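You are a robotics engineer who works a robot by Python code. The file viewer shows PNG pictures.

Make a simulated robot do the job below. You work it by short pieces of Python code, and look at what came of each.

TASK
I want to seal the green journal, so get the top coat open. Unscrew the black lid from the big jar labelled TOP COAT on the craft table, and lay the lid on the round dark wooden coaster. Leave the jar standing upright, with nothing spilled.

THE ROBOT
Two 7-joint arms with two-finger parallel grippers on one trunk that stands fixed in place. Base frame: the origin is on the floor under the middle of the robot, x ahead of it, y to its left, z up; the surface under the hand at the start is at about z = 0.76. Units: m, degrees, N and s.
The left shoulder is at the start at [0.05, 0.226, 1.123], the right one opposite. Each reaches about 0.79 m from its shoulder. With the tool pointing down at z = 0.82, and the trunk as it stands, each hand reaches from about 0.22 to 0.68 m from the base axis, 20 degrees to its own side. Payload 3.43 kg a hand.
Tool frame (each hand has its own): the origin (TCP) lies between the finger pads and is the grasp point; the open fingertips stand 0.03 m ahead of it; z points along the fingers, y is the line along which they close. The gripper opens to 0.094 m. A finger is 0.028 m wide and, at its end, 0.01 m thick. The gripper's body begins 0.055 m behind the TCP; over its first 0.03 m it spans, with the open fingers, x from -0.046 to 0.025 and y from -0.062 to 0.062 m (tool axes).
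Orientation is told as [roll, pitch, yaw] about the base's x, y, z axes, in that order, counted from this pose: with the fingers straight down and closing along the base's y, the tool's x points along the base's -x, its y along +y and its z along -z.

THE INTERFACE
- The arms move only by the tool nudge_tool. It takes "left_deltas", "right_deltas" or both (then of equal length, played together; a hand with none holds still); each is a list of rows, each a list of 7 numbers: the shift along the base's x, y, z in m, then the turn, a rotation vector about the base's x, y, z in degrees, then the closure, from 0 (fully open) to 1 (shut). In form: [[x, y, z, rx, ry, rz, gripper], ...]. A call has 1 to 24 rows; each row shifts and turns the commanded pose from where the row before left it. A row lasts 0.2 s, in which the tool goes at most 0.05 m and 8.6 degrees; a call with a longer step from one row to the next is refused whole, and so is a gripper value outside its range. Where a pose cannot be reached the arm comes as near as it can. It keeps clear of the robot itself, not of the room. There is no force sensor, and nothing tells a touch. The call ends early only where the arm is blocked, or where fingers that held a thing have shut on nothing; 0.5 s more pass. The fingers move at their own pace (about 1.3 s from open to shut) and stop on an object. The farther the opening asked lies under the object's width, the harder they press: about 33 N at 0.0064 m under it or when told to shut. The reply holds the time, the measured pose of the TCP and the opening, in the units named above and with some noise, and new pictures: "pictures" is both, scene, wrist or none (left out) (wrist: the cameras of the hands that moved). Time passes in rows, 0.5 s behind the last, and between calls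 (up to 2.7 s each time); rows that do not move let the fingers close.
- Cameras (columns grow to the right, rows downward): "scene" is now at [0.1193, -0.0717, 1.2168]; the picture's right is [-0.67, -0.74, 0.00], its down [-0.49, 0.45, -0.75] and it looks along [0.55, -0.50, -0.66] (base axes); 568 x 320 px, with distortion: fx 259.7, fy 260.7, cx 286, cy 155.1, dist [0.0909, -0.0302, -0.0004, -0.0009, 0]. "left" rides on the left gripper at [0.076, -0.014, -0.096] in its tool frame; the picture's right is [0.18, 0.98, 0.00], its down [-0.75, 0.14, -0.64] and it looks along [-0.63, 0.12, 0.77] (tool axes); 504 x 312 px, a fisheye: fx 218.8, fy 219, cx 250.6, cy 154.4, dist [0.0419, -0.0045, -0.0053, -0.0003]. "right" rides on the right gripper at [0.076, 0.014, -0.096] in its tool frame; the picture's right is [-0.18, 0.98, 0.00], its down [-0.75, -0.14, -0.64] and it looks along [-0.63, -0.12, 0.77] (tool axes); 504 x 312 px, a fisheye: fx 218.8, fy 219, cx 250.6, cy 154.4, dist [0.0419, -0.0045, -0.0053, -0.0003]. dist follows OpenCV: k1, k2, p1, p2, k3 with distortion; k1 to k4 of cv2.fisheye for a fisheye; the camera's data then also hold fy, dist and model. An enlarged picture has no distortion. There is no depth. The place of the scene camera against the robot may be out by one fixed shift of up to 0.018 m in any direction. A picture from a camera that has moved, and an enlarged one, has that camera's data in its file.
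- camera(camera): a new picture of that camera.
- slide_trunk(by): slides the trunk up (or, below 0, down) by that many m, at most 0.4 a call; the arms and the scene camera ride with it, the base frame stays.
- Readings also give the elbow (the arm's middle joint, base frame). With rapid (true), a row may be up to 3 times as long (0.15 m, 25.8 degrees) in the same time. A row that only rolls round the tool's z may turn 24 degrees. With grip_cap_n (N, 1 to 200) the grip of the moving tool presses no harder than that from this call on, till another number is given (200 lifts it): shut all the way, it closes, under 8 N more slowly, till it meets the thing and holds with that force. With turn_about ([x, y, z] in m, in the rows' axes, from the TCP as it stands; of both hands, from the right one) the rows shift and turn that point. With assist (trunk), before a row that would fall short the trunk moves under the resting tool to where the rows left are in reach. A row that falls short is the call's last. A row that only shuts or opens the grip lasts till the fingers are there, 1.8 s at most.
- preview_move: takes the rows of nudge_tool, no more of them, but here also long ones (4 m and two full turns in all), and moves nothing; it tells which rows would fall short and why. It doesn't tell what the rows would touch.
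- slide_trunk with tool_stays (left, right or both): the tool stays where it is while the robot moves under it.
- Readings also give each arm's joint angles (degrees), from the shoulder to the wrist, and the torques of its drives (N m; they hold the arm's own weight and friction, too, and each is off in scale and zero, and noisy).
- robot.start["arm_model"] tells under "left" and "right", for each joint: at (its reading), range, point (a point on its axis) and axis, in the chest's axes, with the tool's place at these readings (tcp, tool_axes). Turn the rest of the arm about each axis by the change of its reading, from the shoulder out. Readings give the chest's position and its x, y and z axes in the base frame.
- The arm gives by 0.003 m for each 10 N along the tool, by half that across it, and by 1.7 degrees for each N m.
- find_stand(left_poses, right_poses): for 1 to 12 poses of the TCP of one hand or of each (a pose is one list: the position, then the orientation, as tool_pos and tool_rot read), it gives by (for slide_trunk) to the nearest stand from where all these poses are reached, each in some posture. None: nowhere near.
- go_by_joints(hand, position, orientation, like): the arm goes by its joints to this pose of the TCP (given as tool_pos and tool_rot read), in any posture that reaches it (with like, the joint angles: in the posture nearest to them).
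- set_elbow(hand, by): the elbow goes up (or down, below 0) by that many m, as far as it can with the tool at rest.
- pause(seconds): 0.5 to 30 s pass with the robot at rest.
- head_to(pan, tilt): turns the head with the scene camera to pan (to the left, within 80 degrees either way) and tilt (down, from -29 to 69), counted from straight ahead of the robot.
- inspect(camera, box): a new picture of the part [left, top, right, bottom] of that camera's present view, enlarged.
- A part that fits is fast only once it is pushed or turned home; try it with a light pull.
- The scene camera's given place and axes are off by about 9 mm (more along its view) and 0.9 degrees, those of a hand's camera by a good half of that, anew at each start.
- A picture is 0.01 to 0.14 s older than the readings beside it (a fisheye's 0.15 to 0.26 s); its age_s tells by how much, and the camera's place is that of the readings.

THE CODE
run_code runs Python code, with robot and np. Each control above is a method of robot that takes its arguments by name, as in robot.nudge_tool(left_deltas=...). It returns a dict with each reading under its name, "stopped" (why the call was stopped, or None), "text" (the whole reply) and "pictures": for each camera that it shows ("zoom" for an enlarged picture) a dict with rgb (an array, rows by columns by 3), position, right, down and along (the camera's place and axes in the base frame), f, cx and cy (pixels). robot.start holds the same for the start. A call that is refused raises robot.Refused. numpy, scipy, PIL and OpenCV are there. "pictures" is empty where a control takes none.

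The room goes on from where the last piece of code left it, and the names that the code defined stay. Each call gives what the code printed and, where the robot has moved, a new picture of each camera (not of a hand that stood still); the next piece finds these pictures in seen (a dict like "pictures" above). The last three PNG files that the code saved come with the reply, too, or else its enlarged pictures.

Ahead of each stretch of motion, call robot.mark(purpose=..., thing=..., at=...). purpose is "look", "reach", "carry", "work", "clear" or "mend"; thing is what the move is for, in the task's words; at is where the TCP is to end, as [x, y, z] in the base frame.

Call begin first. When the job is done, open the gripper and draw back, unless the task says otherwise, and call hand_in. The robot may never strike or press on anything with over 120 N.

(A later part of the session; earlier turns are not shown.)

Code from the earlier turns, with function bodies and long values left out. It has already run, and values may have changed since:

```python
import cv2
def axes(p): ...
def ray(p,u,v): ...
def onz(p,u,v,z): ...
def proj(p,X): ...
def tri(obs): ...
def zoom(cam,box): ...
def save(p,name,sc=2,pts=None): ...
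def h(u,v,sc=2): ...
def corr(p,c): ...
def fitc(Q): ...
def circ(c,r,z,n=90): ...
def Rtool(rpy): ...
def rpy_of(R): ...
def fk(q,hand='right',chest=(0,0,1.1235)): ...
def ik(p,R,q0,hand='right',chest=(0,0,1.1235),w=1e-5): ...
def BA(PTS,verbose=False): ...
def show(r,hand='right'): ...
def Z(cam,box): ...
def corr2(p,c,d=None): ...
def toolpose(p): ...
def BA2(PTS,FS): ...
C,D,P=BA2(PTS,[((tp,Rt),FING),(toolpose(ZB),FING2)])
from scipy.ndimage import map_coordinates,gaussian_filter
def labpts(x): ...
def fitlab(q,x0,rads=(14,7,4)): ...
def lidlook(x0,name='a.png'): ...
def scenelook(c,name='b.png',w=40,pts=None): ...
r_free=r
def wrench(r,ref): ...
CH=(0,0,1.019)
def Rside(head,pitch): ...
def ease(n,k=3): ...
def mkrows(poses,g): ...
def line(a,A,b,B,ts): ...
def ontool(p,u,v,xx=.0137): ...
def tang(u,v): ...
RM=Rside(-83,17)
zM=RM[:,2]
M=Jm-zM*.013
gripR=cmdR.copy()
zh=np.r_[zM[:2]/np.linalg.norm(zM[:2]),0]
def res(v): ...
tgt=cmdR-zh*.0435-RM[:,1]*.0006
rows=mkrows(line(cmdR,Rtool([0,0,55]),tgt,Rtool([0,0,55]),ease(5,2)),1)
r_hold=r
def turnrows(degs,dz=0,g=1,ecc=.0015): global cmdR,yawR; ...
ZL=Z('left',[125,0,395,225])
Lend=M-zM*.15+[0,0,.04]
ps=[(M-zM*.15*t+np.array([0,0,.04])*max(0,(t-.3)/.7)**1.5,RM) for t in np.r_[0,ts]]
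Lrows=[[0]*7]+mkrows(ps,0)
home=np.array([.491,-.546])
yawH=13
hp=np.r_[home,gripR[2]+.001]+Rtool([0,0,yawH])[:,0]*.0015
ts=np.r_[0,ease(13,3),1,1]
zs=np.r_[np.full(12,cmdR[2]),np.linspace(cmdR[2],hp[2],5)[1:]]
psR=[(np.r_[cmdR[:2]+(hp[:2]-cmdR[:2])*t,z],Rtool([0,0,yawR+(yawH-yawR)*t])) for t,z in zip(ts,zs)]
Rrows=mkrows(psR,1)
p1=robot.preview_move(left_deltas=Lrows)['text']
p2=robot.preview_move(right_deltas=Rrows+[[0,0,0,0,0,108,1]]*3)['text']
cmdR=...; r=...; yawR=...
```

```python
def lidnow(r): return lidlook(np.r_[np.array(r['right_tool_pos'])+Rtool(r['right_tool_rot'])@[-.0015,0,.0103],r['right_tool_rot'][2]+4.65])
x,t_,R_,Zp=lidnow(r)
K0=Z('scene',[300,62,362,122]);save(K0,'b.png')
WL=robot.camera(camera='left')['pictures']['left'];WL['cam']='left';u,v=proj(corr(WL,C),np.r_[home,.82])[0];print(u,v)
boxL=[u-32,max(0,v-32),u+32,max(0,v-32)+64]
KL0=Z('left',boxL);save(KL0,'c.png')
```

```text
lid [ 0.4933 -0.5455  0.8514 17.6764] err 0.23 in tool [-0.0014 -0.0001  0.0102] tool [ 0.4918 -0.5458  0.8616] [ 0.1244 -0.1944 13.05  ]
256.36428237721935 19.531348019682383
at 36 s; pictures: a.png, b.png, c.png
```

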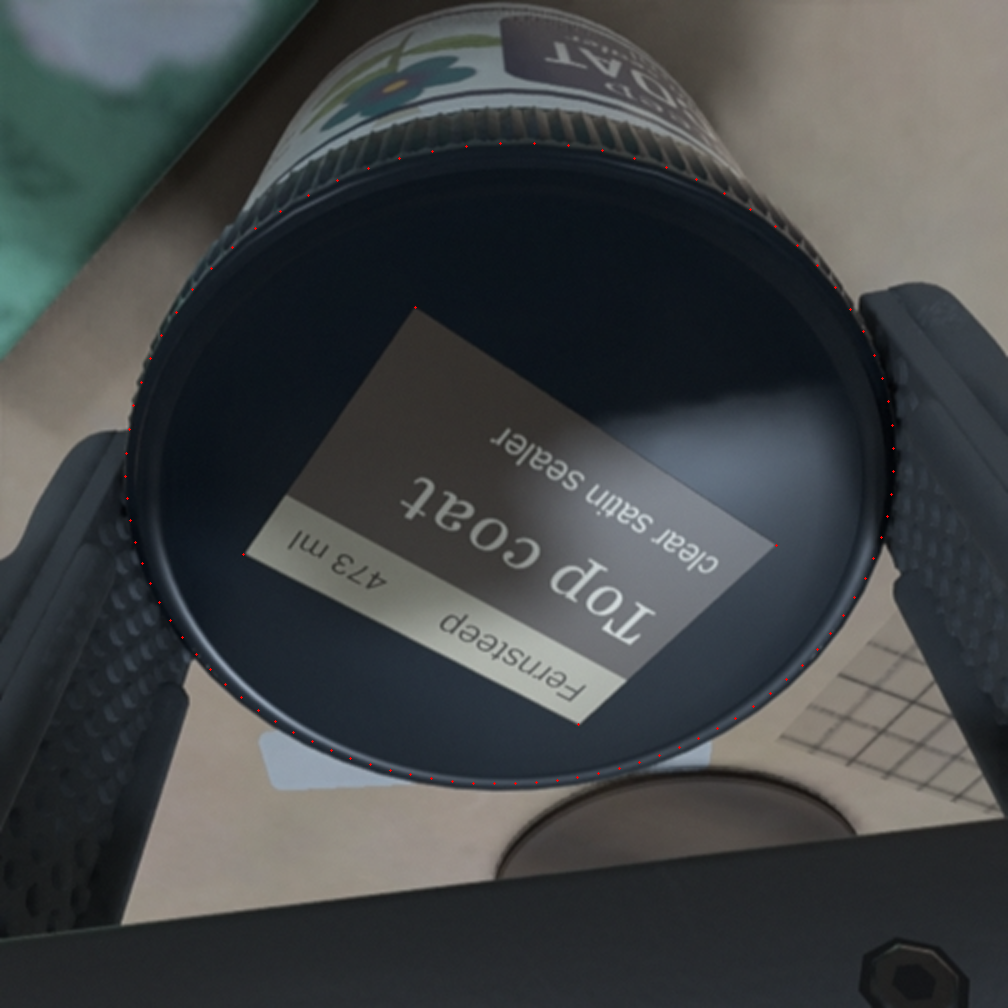

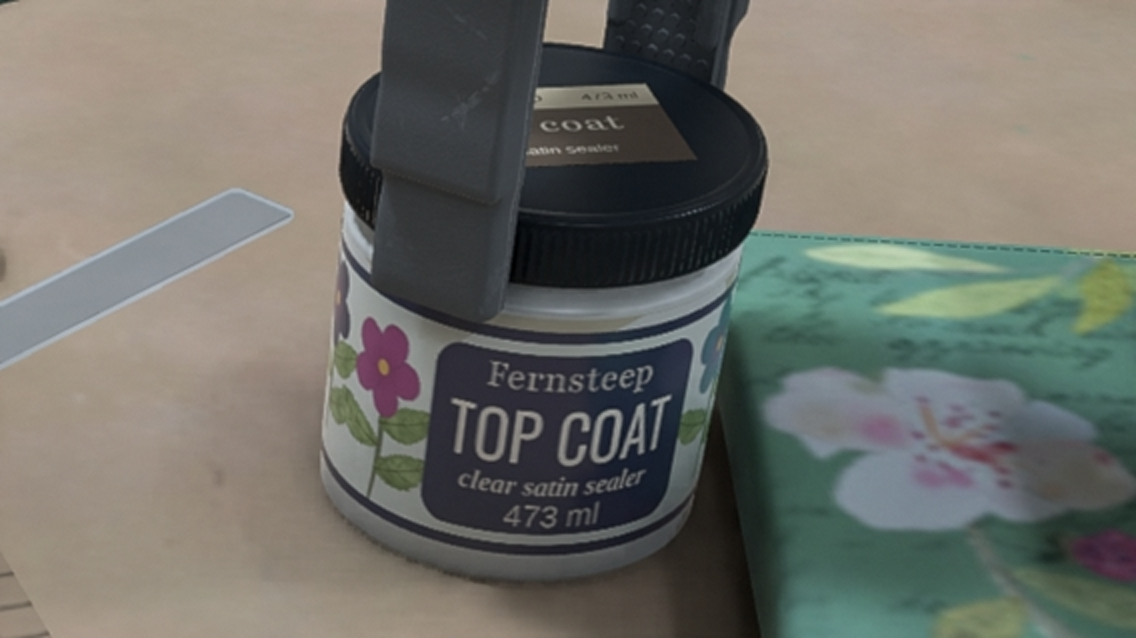

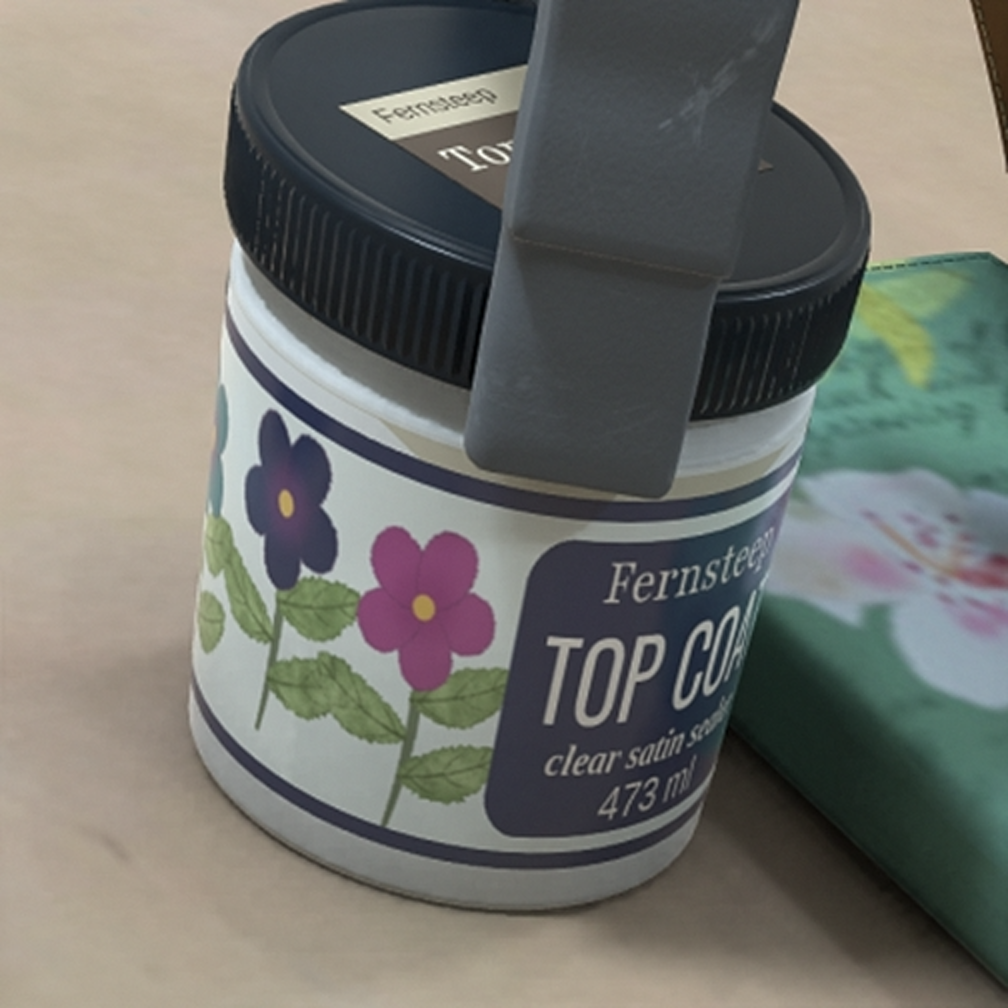

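```python
lid5=x.copy();r_set=r
robot.mark(purpose='work',thing='black lid of the TOP COAT jar',at=[.491,-.546,.864])
press=.006;cmdR=cmdR-[0,0,press]
rows=[[0,0,-.003,0,0,0,1]]*2+turnrows([4,8,8,8,8])
r=robot.nudge_tool(right_deltas=rows);show(r);print(wrench(r,r_free))
K1=Z('scene',[300,62,362,122]);save(K1,'b.png')
KL1=Z('left',boxL);save(KL1,'c.png')
```

```text
t 37.7 stopped None pos [0.4899, -0.5473, 0.861] rot [0.1, -0.2, 48.9] open 0.0917 
 q [84.2, 62.9, -72.5, 55.8, -98.9, 98.8, 123.1] 
 tau [7.43, 1.08, 2.64, 0.14, -0.29, -0.44, -0.16] elbow [0.2056, -0.4886, 1.0066] chest [0.0007, 0.0013, 1.0173]
(array([-0.6 , -2.92, -8.74,  0.43]), array([ -6.74,   0.92, -10.66,  -0.54,  -1.64,   0.26]))
at 38 s; pictures: scene, right, b.png, c.png
```

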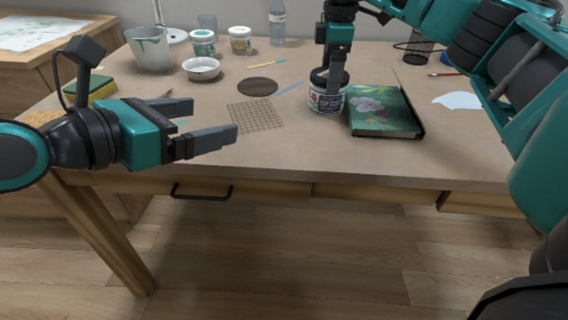

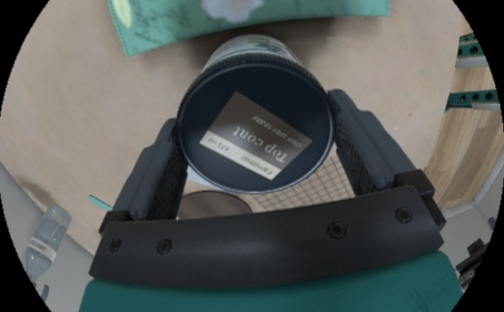

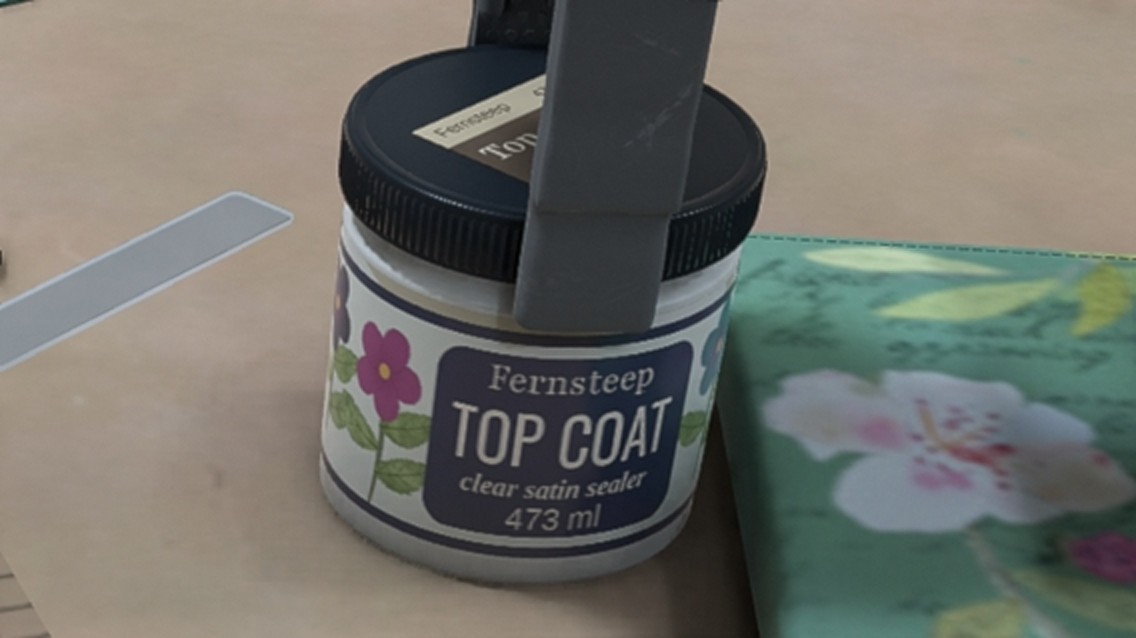

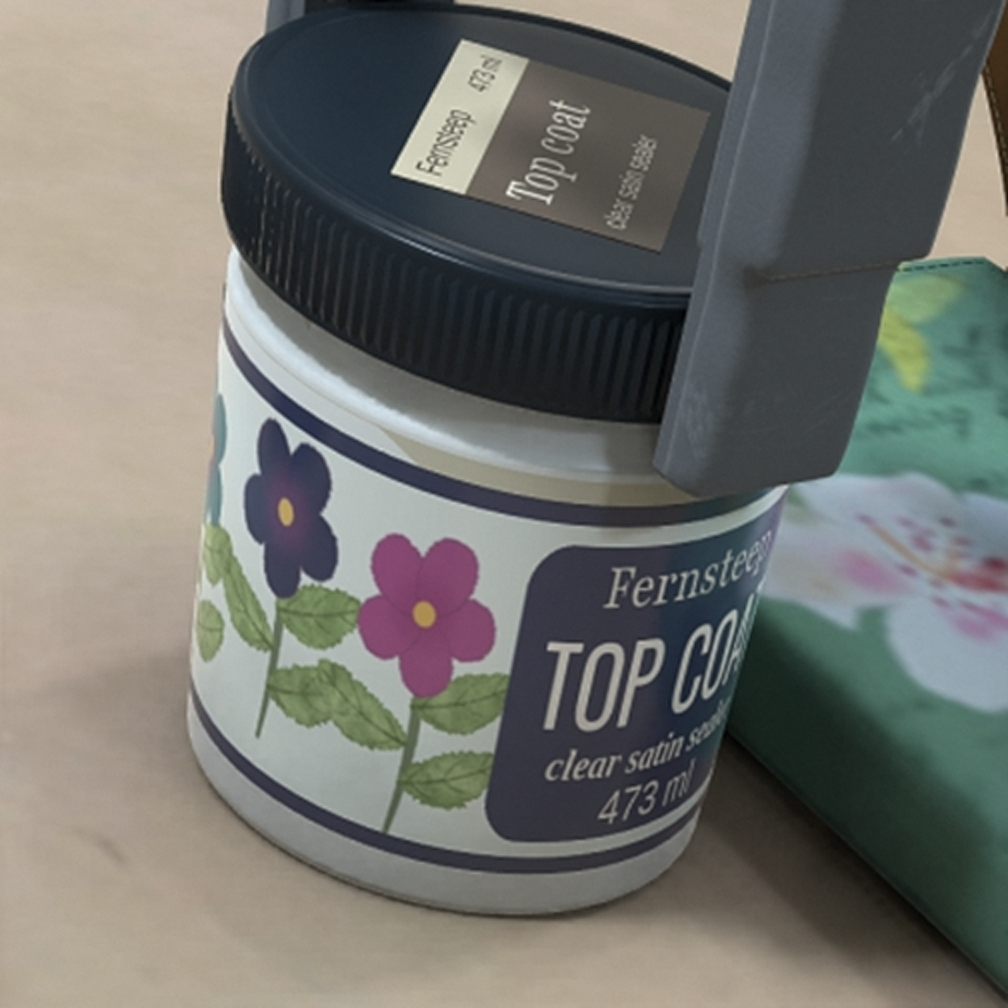

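```python
KS=[(64,K1,KL1)]
for degs in ([8.4]*17,[8.4]*17):
    r=robot.nudge_tool(right_deltas=turnrows(degs,dz=.0012),pictures='none');show(r);print(yawR,wrench(r,r_free))
    KS.append((yawR+15,Z('scene',[300,62,362,122]),Z('left',boxL)))
    if r['stopped'] or r['right_opening']<.089: break
save(KS[-2][1],'a.png');save(KS[-1][1],'b.png');save(KS[-1][2],'c.png')
```

```text
t 41.6 stopped None pos [0.4921, -0.5458, 0.8623] rot [0.1, -0.1, -168.2] open 0.0917 
 q [85.3, 62.4, -73.8, 55.5, -98.8, 98.7, -19.7] 
 tau [7.71, -0.49, 2.83, 0.14, 0.04, -0.7, -0.1] elbow [0.2036, -0.486, 1.0085] chest [0.0005, 0.0012, 1.0173]
191.80000000000004 (array([ 2.26, -1.39, -9.35,  0.21]), array([  0.18,  -0.33, -10.19,  -0.04,  -0.61,   0.21]))
t 45.5 stopped None pos [0.4907, -0.5445, 0.8643] rot [0.2, -0.1, -25.4] open 0.0917 
 q [86.9, 63.4, -76.8, 56.5, -96.8, 97.8, -162.2] 
 tau [6.38, -0.38, 2.14, -0.55, -0.16, -0.23, -0.11] elbow [0.2069, -0.4901, 1.0154] chest [0.0001, 0.0016, 1.0191]
334.6000000000001 (array([  1.64,  -1.37, -12.16,   0.04]), array([  4.14,  -3.37, -11.76,   0.52,   0.56,   0.21]))
at 45 s; pictures: scene, right, a.png, b.png, c.png
```

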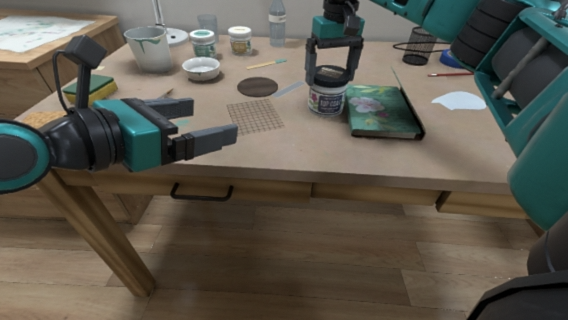

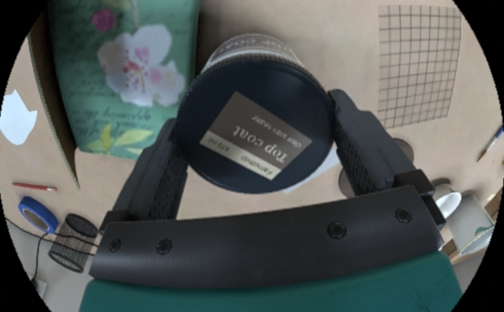

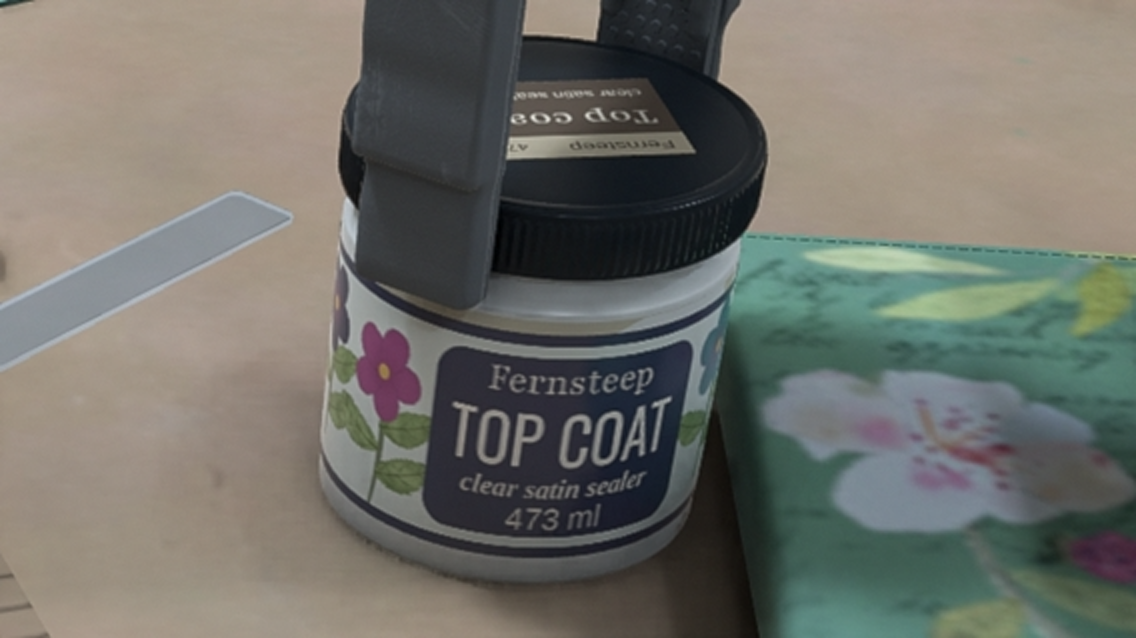

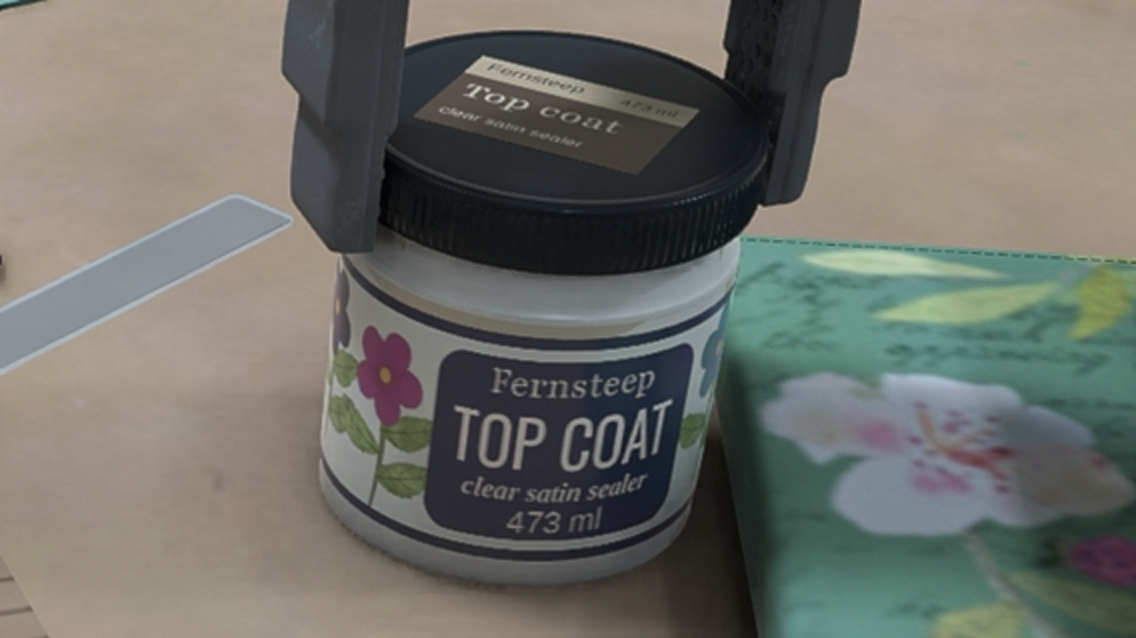

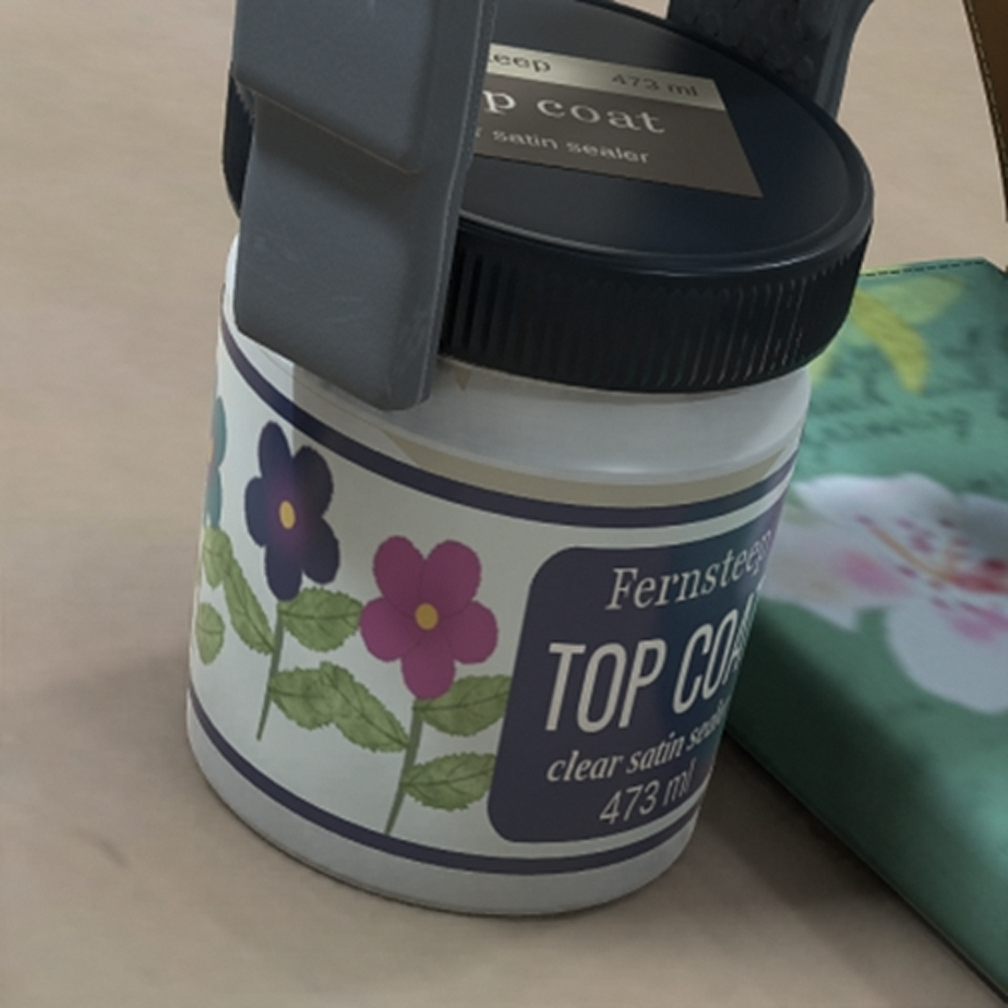

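```python
KS=[(28,K0,KL0)]+KS if KS[0][0]!=28 else KS
def gap(K,ref=KS[2][1]):
    g=cv2.cvtColor(np.ascontiguousarray(K['rgb']),cv2.COLOR_RGB2GRAY).astype(np.float32);g0=cv2.cvtColor(np.ascontiguousarray(ref['rgb']),cv2.COLOR_RGB2GRAY).astype(np.float32)
    W=np.eye(2,3,dtype=np.float32);_,W=cv2.findTransformECC(g0[178:275,215:340],g[178:275,215:340],W,cv2.MOTION_TRANSLATION,(3,100,1e-6),None,3)
    out=[]
    for c0,c1 in ((275,300),(300,325),(340,352)):
        pr=g[125:150,c0:c1].mean(1);lo=pr[:4].mean();d=np.gradient(gaussian_filter(pr,.6));k=np.argmax(d[:22]);k=min(max(k,1),23)
        out.append(125+k+.5*(d[k-1]-d[k+1])/(d[k-1]-2*d[k]+d[k+1])-W[1,2])
    return np.round(out,2),W[:,2]
for a,K,KL in KS: print(a,gap(K))
print(K['f'],np.linalg.norm(K['position']-[.46,-.51,.835]))
x,t_,R_,Zp=lidnow(r)
```

```text
28 (array([145.19, 144.21, 137.77]), array([-0.4987, -1.2881], dtype=float32))
64 (array([135.57, 141.59, 136.81]), array([0.1364, 0.0617], dtype=float32))
206.80000000000004 (array([140.02, 138.9 , 132.45]), array([0., 0.], dtype=float32))
349.6000000000001 (array([135.8 , 134.99, 128.73]), array([0.6512, 1.6251], dtype=float32))
1404.8 0.6216586362305281
lid [  0.4906  -0.5455   0.8551 -20.7058] err 0.02 in tool [-0.0015 -0.0001  0.0102] tool [ 0.4893 -0.5448  0.8653] [  0.1811  -0.0581 -25.5071]
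at 45 s; pictures: a.png
```

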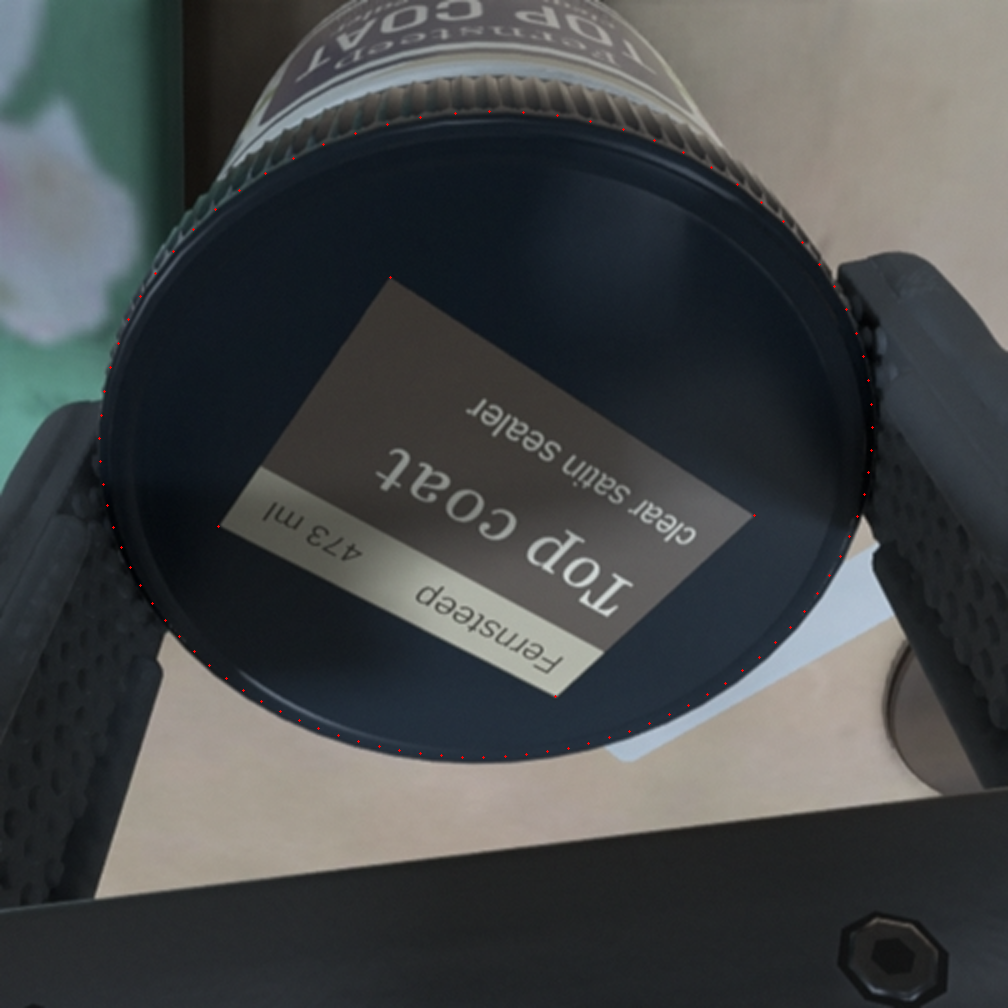

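```python
lid6=x.copy()
def tilted(ax,zbot,yaw,th,back=0.):
    R=Rtool([0,th,yaw]);u=Rtool([0,0,yaw])[:,0]
    return np.r_[ax[:2],zbot+.0005+.0321]-u*(.008+back),R
TH=38;Y0=58;zb=.839;coast=np.array([.6908,-.4785])
print(tilted(home,zb,159,TH))
key=[(cmdR,Rtool([0,0,yawR])),(np.r_[cmdR[:2],.896],Rtool([0,0,yawR])),(np.r_[cmdR[:2],.896],Rtool([0,0,220])),(np.r_[cmdR[:2],.896],Rtool([0,0,105])),tilted(home,zb+.02,Y0,TH,.02),tilted(home,zb,Y0,TH)]
key+=[tilted(home,zb,y,TH) for y in range(78,239,20)]
key+=[tilted(home,zb+.025,238,TH),tilted((home+coast)/2,zb+.02,198,TH),tilted(coast,.785,159,TH),tilted(coast,.764,159,TH)]
print(robot.preview_move(right_deltas=mkrows(key,0))['text'])
q=np.array(r['right_joint angles'])
for a,b in zip(key[:-1],key[1:]):
    for p_,R2_ in line(*a,*b,np.linspace(0,1,4)[1:])[1:]: q,e=ik(p_,R2_,q,'right',CH,w=5e-5)
    print(rpy_of(R2_).round(0),q.round(0),round(e,4),fk(q,'right',CH)[2][3].round(2))
```

```text
(array([ 0.4835, -0.5431,  0.8716]), array([[ 0.7357, -0.3584,  0.5748],
       [-0.2824, -0.9336, -0.2206],
       [ 0.6157, -0.    , -0.788 ]]))
every row is in reach
[  0.   0. -25.] [  91.   63.  -76.   55.  -98.  102. -162.] 0.0 [ 0.21 -0.49  1.03]
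[   0.    0. -140.] [  89.   62.  -73.   55. -100.  103.  -48.] 0.0 [ 0.21 -0.49  1.02]
[  0.   0. 105.] [  87.   62.  -70.   56. -102.  104.   67.] 0.0 [ 0.21 -0.49  1.02]
[-0. 38. 58.] [  91.   46.  -87.   52. -124.  115.  119.] 0.0 [ 0.27 -0.43  1.02]
[ 0. 38. 58.] [  89.   49.  -87.   54. -124.  113.  120.] 0.0 [ 0.26 -0.44  1.02]
[ 0. 38. 78.] [  89.   58.  -88.   72. -126.  106.  110.] 0.0 [ 0.23 -0.47  1.02]
[-0. 38. 98.] [  89.   67.  -89.   85. -128.   97.   98.] 0.0 [ 0.19 -0.5   1.02]
[  0.  38. 118.] [  89.   75.  -89.   94. -128.   85.   83.] 0.0 [ 0.15 -0.51  1.02]
[  0.  38. 138.] [  89.   82.  -89.   98. -123.   71.   63.] 0.0 [ 0.11 -0.52  1.02]
[  0.  38. 158.] [  89.   88.  -88.   97. -112.   59.   38.] 0.0 [ 0.08 -0.53  1.02]
[  0.  38. 178.] [ 89.  90. -88.  91. -93.  53.   4.] 0.0 [ 0.07 -0.53  1.02]
[   0.   38. -162.] [ 89.  88. -88.  80. -72.  57. -31.] 0.0 [ 0.08 -0.53  1.02]
[   0.   38. -142.] [ 88.  81. -87.  65. -59.  69. -60.] 0.0 [ 0.12 -0.52  1.02]
[   0.   38. -122.] [ 88.  71. -85.  45. -55.  87. -84.] 0.0 [ 0.17 -0.51  1.02]
[   0.   38. -122.] [ 91.  70. -85.  45. -56.  90. -82.] 0.0 [ 0.17 -0.51  1.02]
[   0.   38. -162.] [ 93.  68. -90.  62. -73.  59. -29.] 0.0 [ 0.18 -0.5   1.03]
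[  0.  38. 159.] [  89.   44. -102.   46. -101.   47.   31.] 0.0 [ 0.28 -0.42  1.01]
[  0.  38. 159.] [  87.   43. -102.   44. -101.   44.   32.] 0.0 [ 0.28 -0.42  1.  ]
at 45 s; pictures: scene
```

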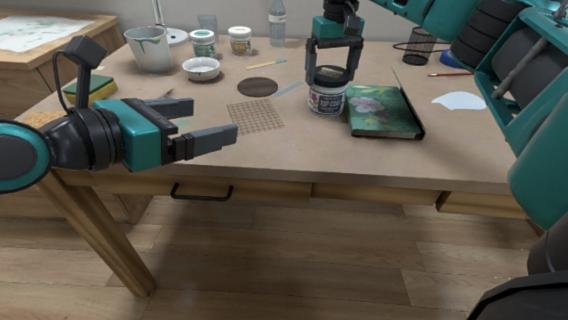

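```python
TH=36;Y0=64
print(robot.preview_move(right_deltas=mkrows(key[:4]+[tilted(home,zb+.02,Y0,TH,.02),tilted(home,zb,Y0,TH)]+[tilted(home,zb,y,TH) for y in range(84,245,20)]+[tilted(home,zb+.025,244,TH),tilted((home+coast)/2,zb+.02,198,TH),tilted(coast,.785,159,TH),tilted(coast,.764,159,TH)],0))['text'])
zrel=.8635
rows=[[0,0,(zrel-cmdR[2])/2,0,0,0,1]]*2+[[0,0,0,0,0,0,0]]+[[0,0,d,0,0,0,0] for d in (.002,.008,.012,.010)]
rolls=[12,20,23,23,23,23,23,23,20,14]
rows+=[[0,0,0,0,0,-a,0] for a in rolls]
p1=np.r_[cmdR[:2],zrel+.032];y1=yawR-sum(rolls)
preT=tilted(home,zb+.021,Y0,TH,.022)
w=np.array([1]*8+[.7,.35]);ps=line(p1,Rtool([0,0,y1]),*preT,np.cumsum(w)/w.sum())
rows2=mkrows(ps,0);print(y1,np.linalg.norm(np.array(rows2)[:,3:6],axis=1).max())
tips=np.array([[a,b,.03] for a in(-.014,.014) for b in(-.058,.058)])
print('lowest tip',min((tips@R2_.T+p_)[:,2].min() for p_,R2_ in ps))
robot.mark(purpose='reach',thing='black lid of the TOP COAT jar',at=tilted(home,zb,Y0,TH)[0].tolist())
r=robot.nudge_tool(right_deltas=rows[:3],pictures='none');show(r)
if r['right_opening']>.0933:
    r=robot.nudge_tool(right_deltas=rows[3:]+rows2);show(r);print(preT[0])
```

```text
every row is in reach
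130.60000000000008 8.255068519978831
lowest tip 0.8556430903096267
t 46.3 stopped None pos [0.4901, -0.5466, 0.8653] rot [0.1, 0.0, -25.3] open 0.094 
 q [87.1, 63.6, -76.7, 56.8, -96.9, 98.1, -162.2] 
 tau [11.51, 0.28, 5.05, 0.23, -0.01, 0.04, 0.0] elbow [0.2013, -0.487, 1.0161] chest [-0.0007, -0.001, 1.0187]
t 51.4 stopped None pos [0.5039, -0.518, 0.8942] rot [0.1, 36.1, 64.1] open 0.094 
 q [88.5, 49.7, -80.3, 59.1, -127.6, 115.6, 115.5] 
 tau [13.9, 0.07, 4.43, 0.12, -0.53, 0.38, -0.02] elbow [0.261, -0.4431, 1.0138] chest [0.0003, 0.001, 1.0171]
[ 0.5042 -0.519   0.8926]
at 51 s; pictures: scene, right
```

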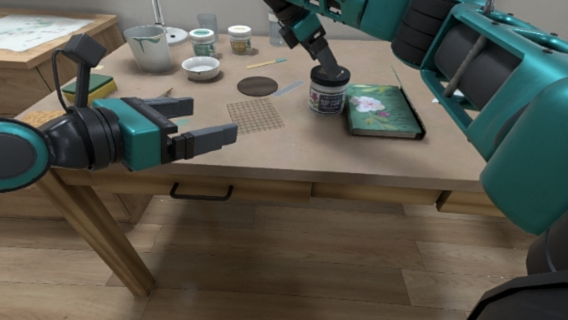

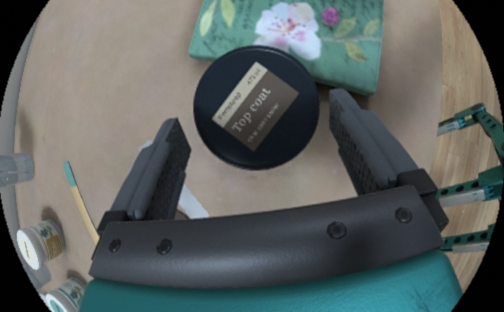

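```python
x,t_,R_,Zp=lidlook(lid6)
K=Z('scene',[300,62,362,122]);save(K,'b.png');print(gap(K))
KL=Z('left',boxL);save(KL,'c.png')
```

```text
lid [  0.4912  -0.5435   0.8559 -21.8493] err 0.17 in tool [0.0009 0.0005 0.0499] tool [ 0.5049 -0.5166  0.8957] [ 0.0268 36.2261 63.9867]
(array([134.99, 134.5 , 128.49]), array([ 3.3919, -2.6946], dtype=float32))
at 51 s; pictures: a.png, b.png, c.png
```

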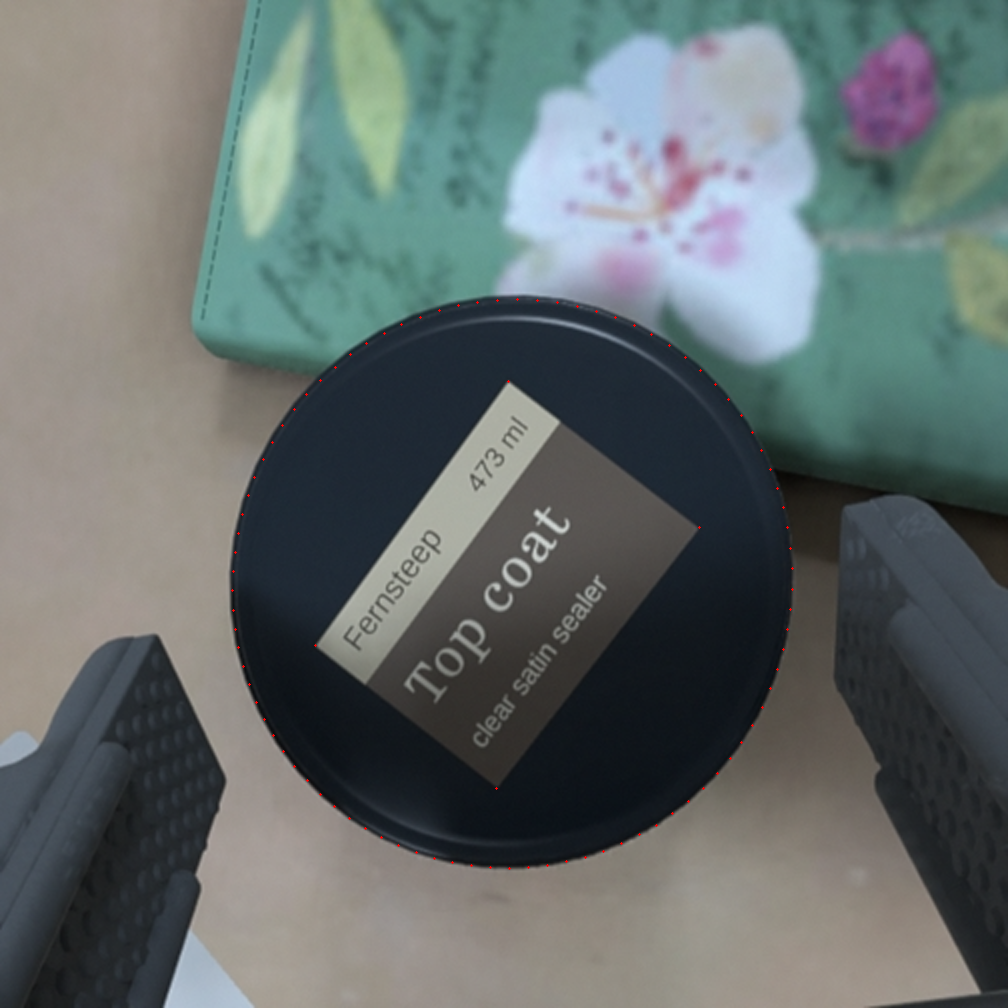

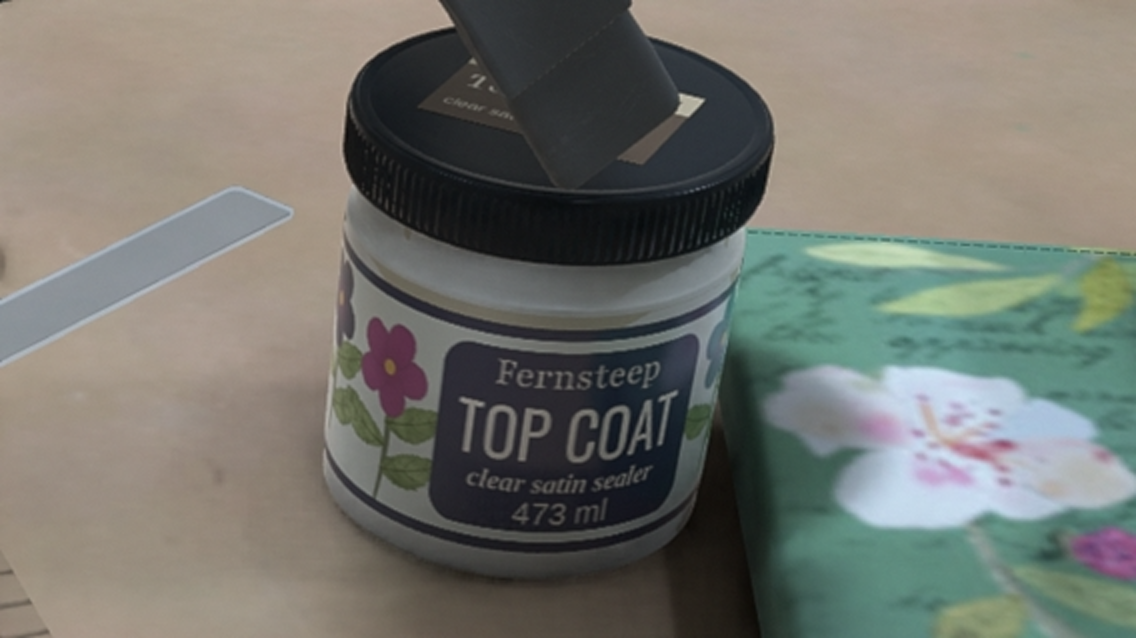

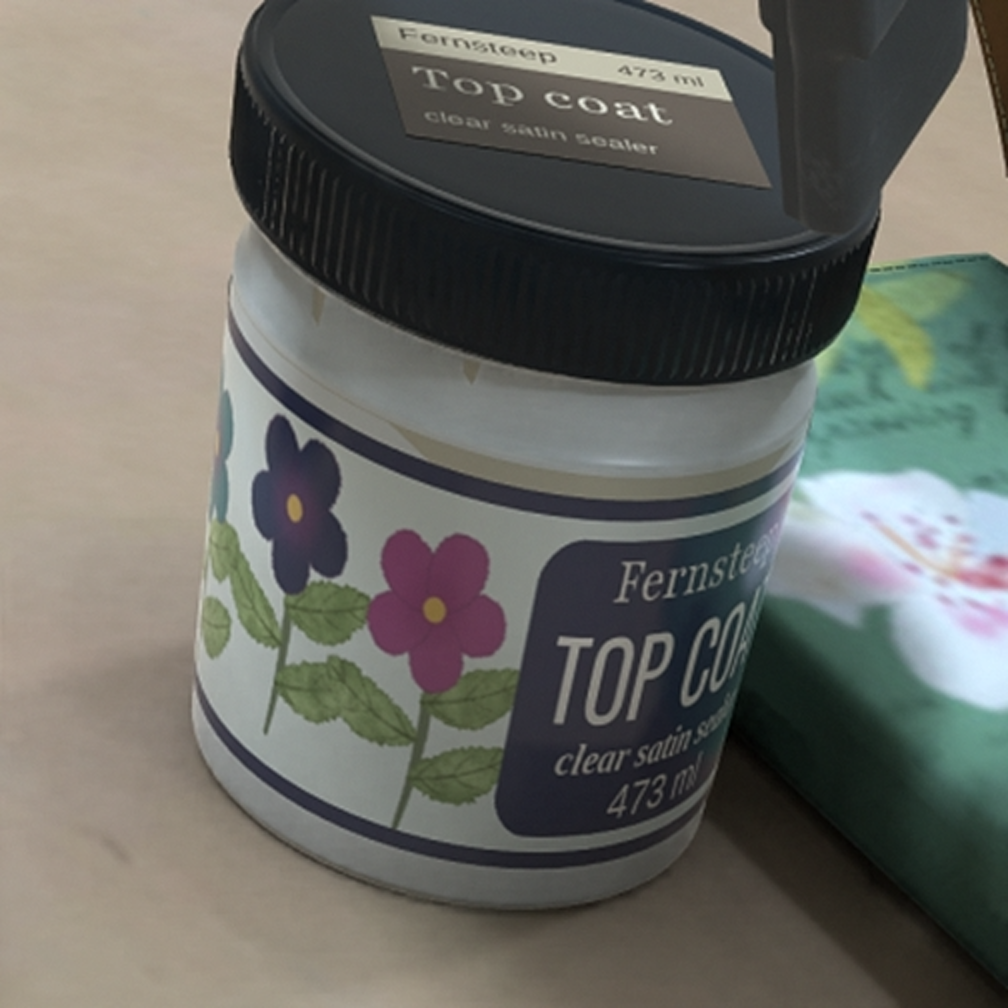

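```python
lid7=x.copy();u_=Rtool([0,0,Y0])[:,0]
dxy=((x[:3]-t_)-u_*.007)[:2];dzs=[-.005,-.007,-.005,-.003,-.002,-.001]
rows=[[*(dxy*f),dz,0,0,0,0] for f,dz in zip([0,.05,.2,.3,.3,.15],dzs)]+[[0]*7,[0,0,0,0,0,0,1]]
r=robot.nudge_tool(right_deltas=rows);show(r);r_g=r
cmdR=preT[0]+np.r_[dxy,sum(dzs)];print(cmdR)
```

```text
t 53.9 stopped None pos [0.4939, -0.5419, 0.8693] rot [0.2, 36.0, 64.4] open 0.0915 
 q [85.7, 52.8, -80.4, 60.1, -127.6, 112.0, 115.0] 
 tau [13.37, 0.46, 4.47, 0.24, -0.48, 0.34, 0.06] elbow [0.248, -0.4577, 1.0044] chest [0.0003, 0.001, 1.0171]
[ 0.4935 -0.5397  0.8696]
at 54 s; pictures: scene, right
```

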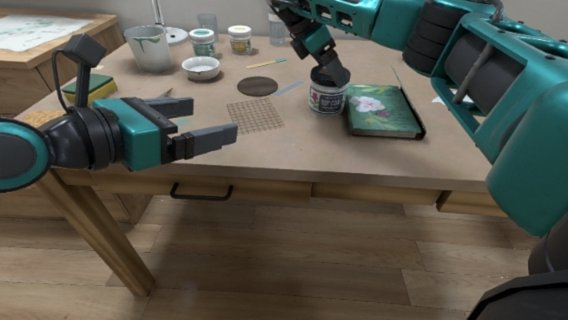

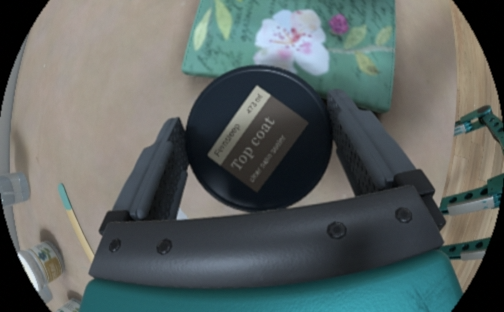

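```python
x,t_,R_,Zp=lidlook(lid7);d=x[:3]-t_;print('u',d@u_,'h',d[2])
K=Z('scene',[300,62,362,122]);save(K,'b.png');print(gap(K));Kg=K
KL=Z('left',boxL);save(KL,'c.png');KLg=KL
```

```text
lid [  0.4914  -0.5459   0.8544 -19.9137] err 0.02 in tool [-0.0048 -0.0002  0.0175] tool [ 0.4941 -0.5401  0.8714] [ 0.1839 36.1368 64.2656]
u 0.006419486029320477 h -0.01699780711844756
(array([135.13, 134.91, 135.87]), array([ 4.5663, -2.8313], dtype=float32))
at 54 s; pictures: a.png, b.png, c.png
```

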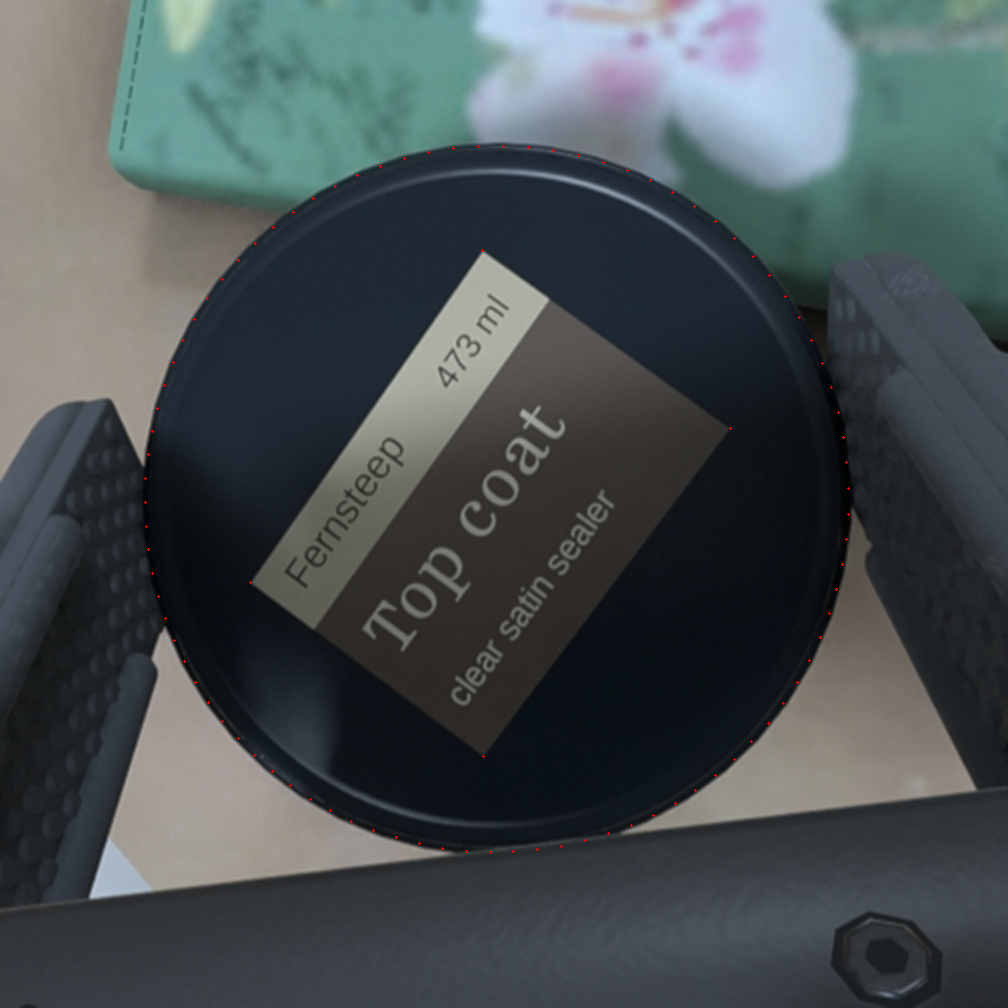

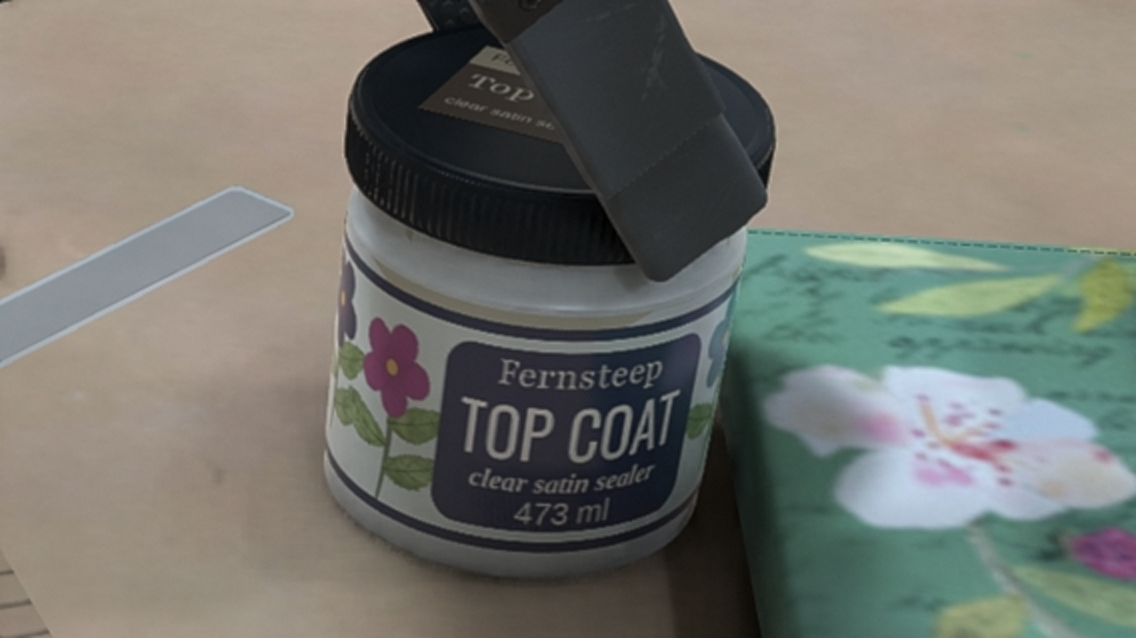

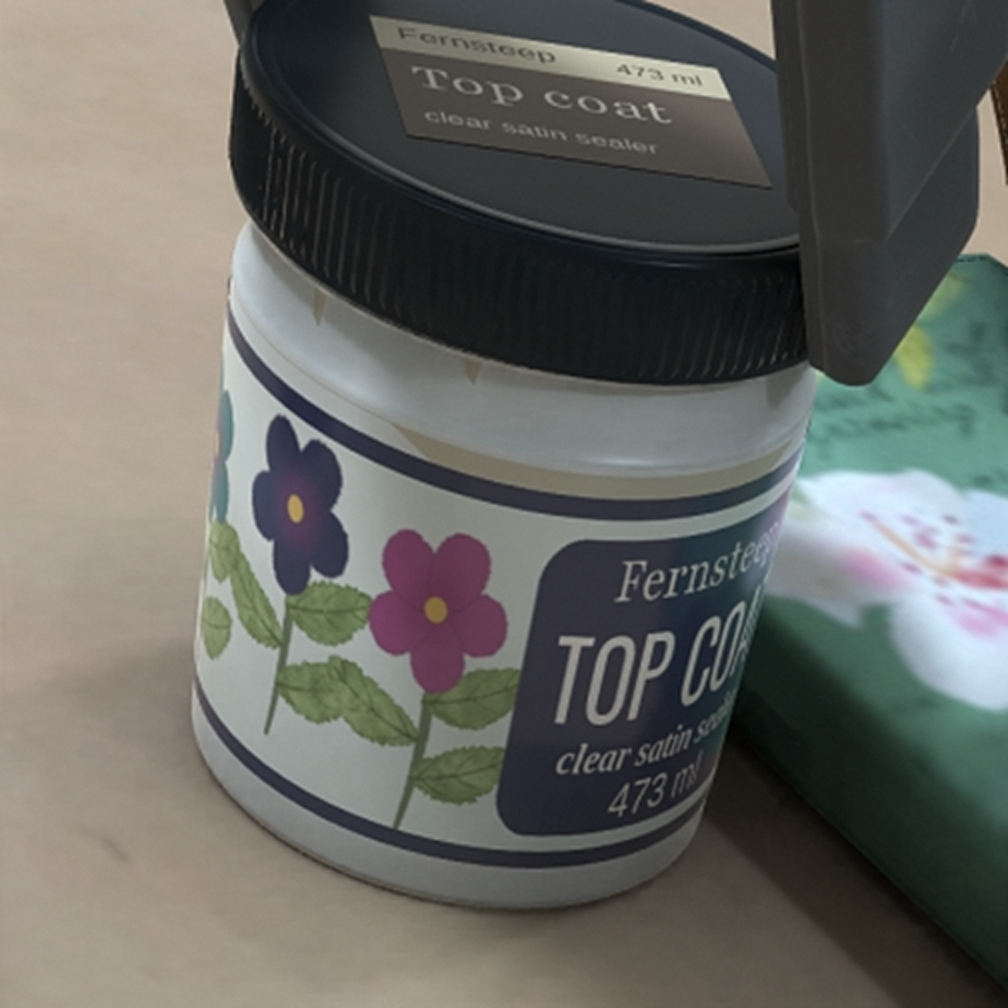

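```python
yawR=Y0;lid8=x.copy();offT=(x[:3]-t_)@R_;dyaw=x[3]-rpy_of(R_)[2]
def tturn(degs,dz=0,g=1,ecc=.0065):
    global cmdR,yawR
    ax=cmdR+Rtool([0,0,yawR])[:,0]*ecc;ys=yawR+np.r_[0,np.cumsum(degs)]
    ps=[(ax-Rtool([0,0,y])[:,0]*ecc+[0,0,dz*(y-yawR)/sum(degs)],Rtool([0,TH,y])) for y in ys]
    cmdR=ps[-1][0];yawR=ys[-1];return mkrows(ps,g)
def lidnow(r): return lidlook(np.r_[np.array(r['right_tool_pos'])+Rtool(r['right_tool_rot'])@offT,r['right_tool_rot'][2]+dyaw])
robot.mark(purpose='work',thing='black lid of the TOP COAT jar',at=tilted(home,zb,159,TH)[0].tolist())
press=.004;cmdR=cmdR-[0,0,press]
rows=[[0,0,-.002,0,0,0,1]]*2+tturn([2,4,6,6,6,6,6,6,4,2],dz=.0003)
r=robot.nudge_tool(right_deltas=rows);show(r);print(cmdR)
K=Z('scene',[300,62,362,122]);save(K,'b.png');print(gap(K));Kh=K
KL=Z('left',boxL);save(KL,'c.png');KLh=KL
```

```text
t 56.6 stopped None pos [0.4882, -0.5387, 0.8704] rot [0.1, 36.1, 111.8] open 0.0915 
 q [84.5, 71.9, -82.0, 90.4, -127.7, 90.3, 85.5] 
 tau [6.28, 1.71, 3.99, -0.32, -0.1, -0.05, 0.03] elbow [0.1623, -0.5056, 1.0087] chest [-0.0009, 0.0006, 1.0191]
[ 0.4883 -0.5395  0.8659]
(array([135.52, 134.4 , 127.25]), array([-1.9313,  2.6959], dtype=float32))
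at 57 s; pictures: scene, right, b.png, c.png
```

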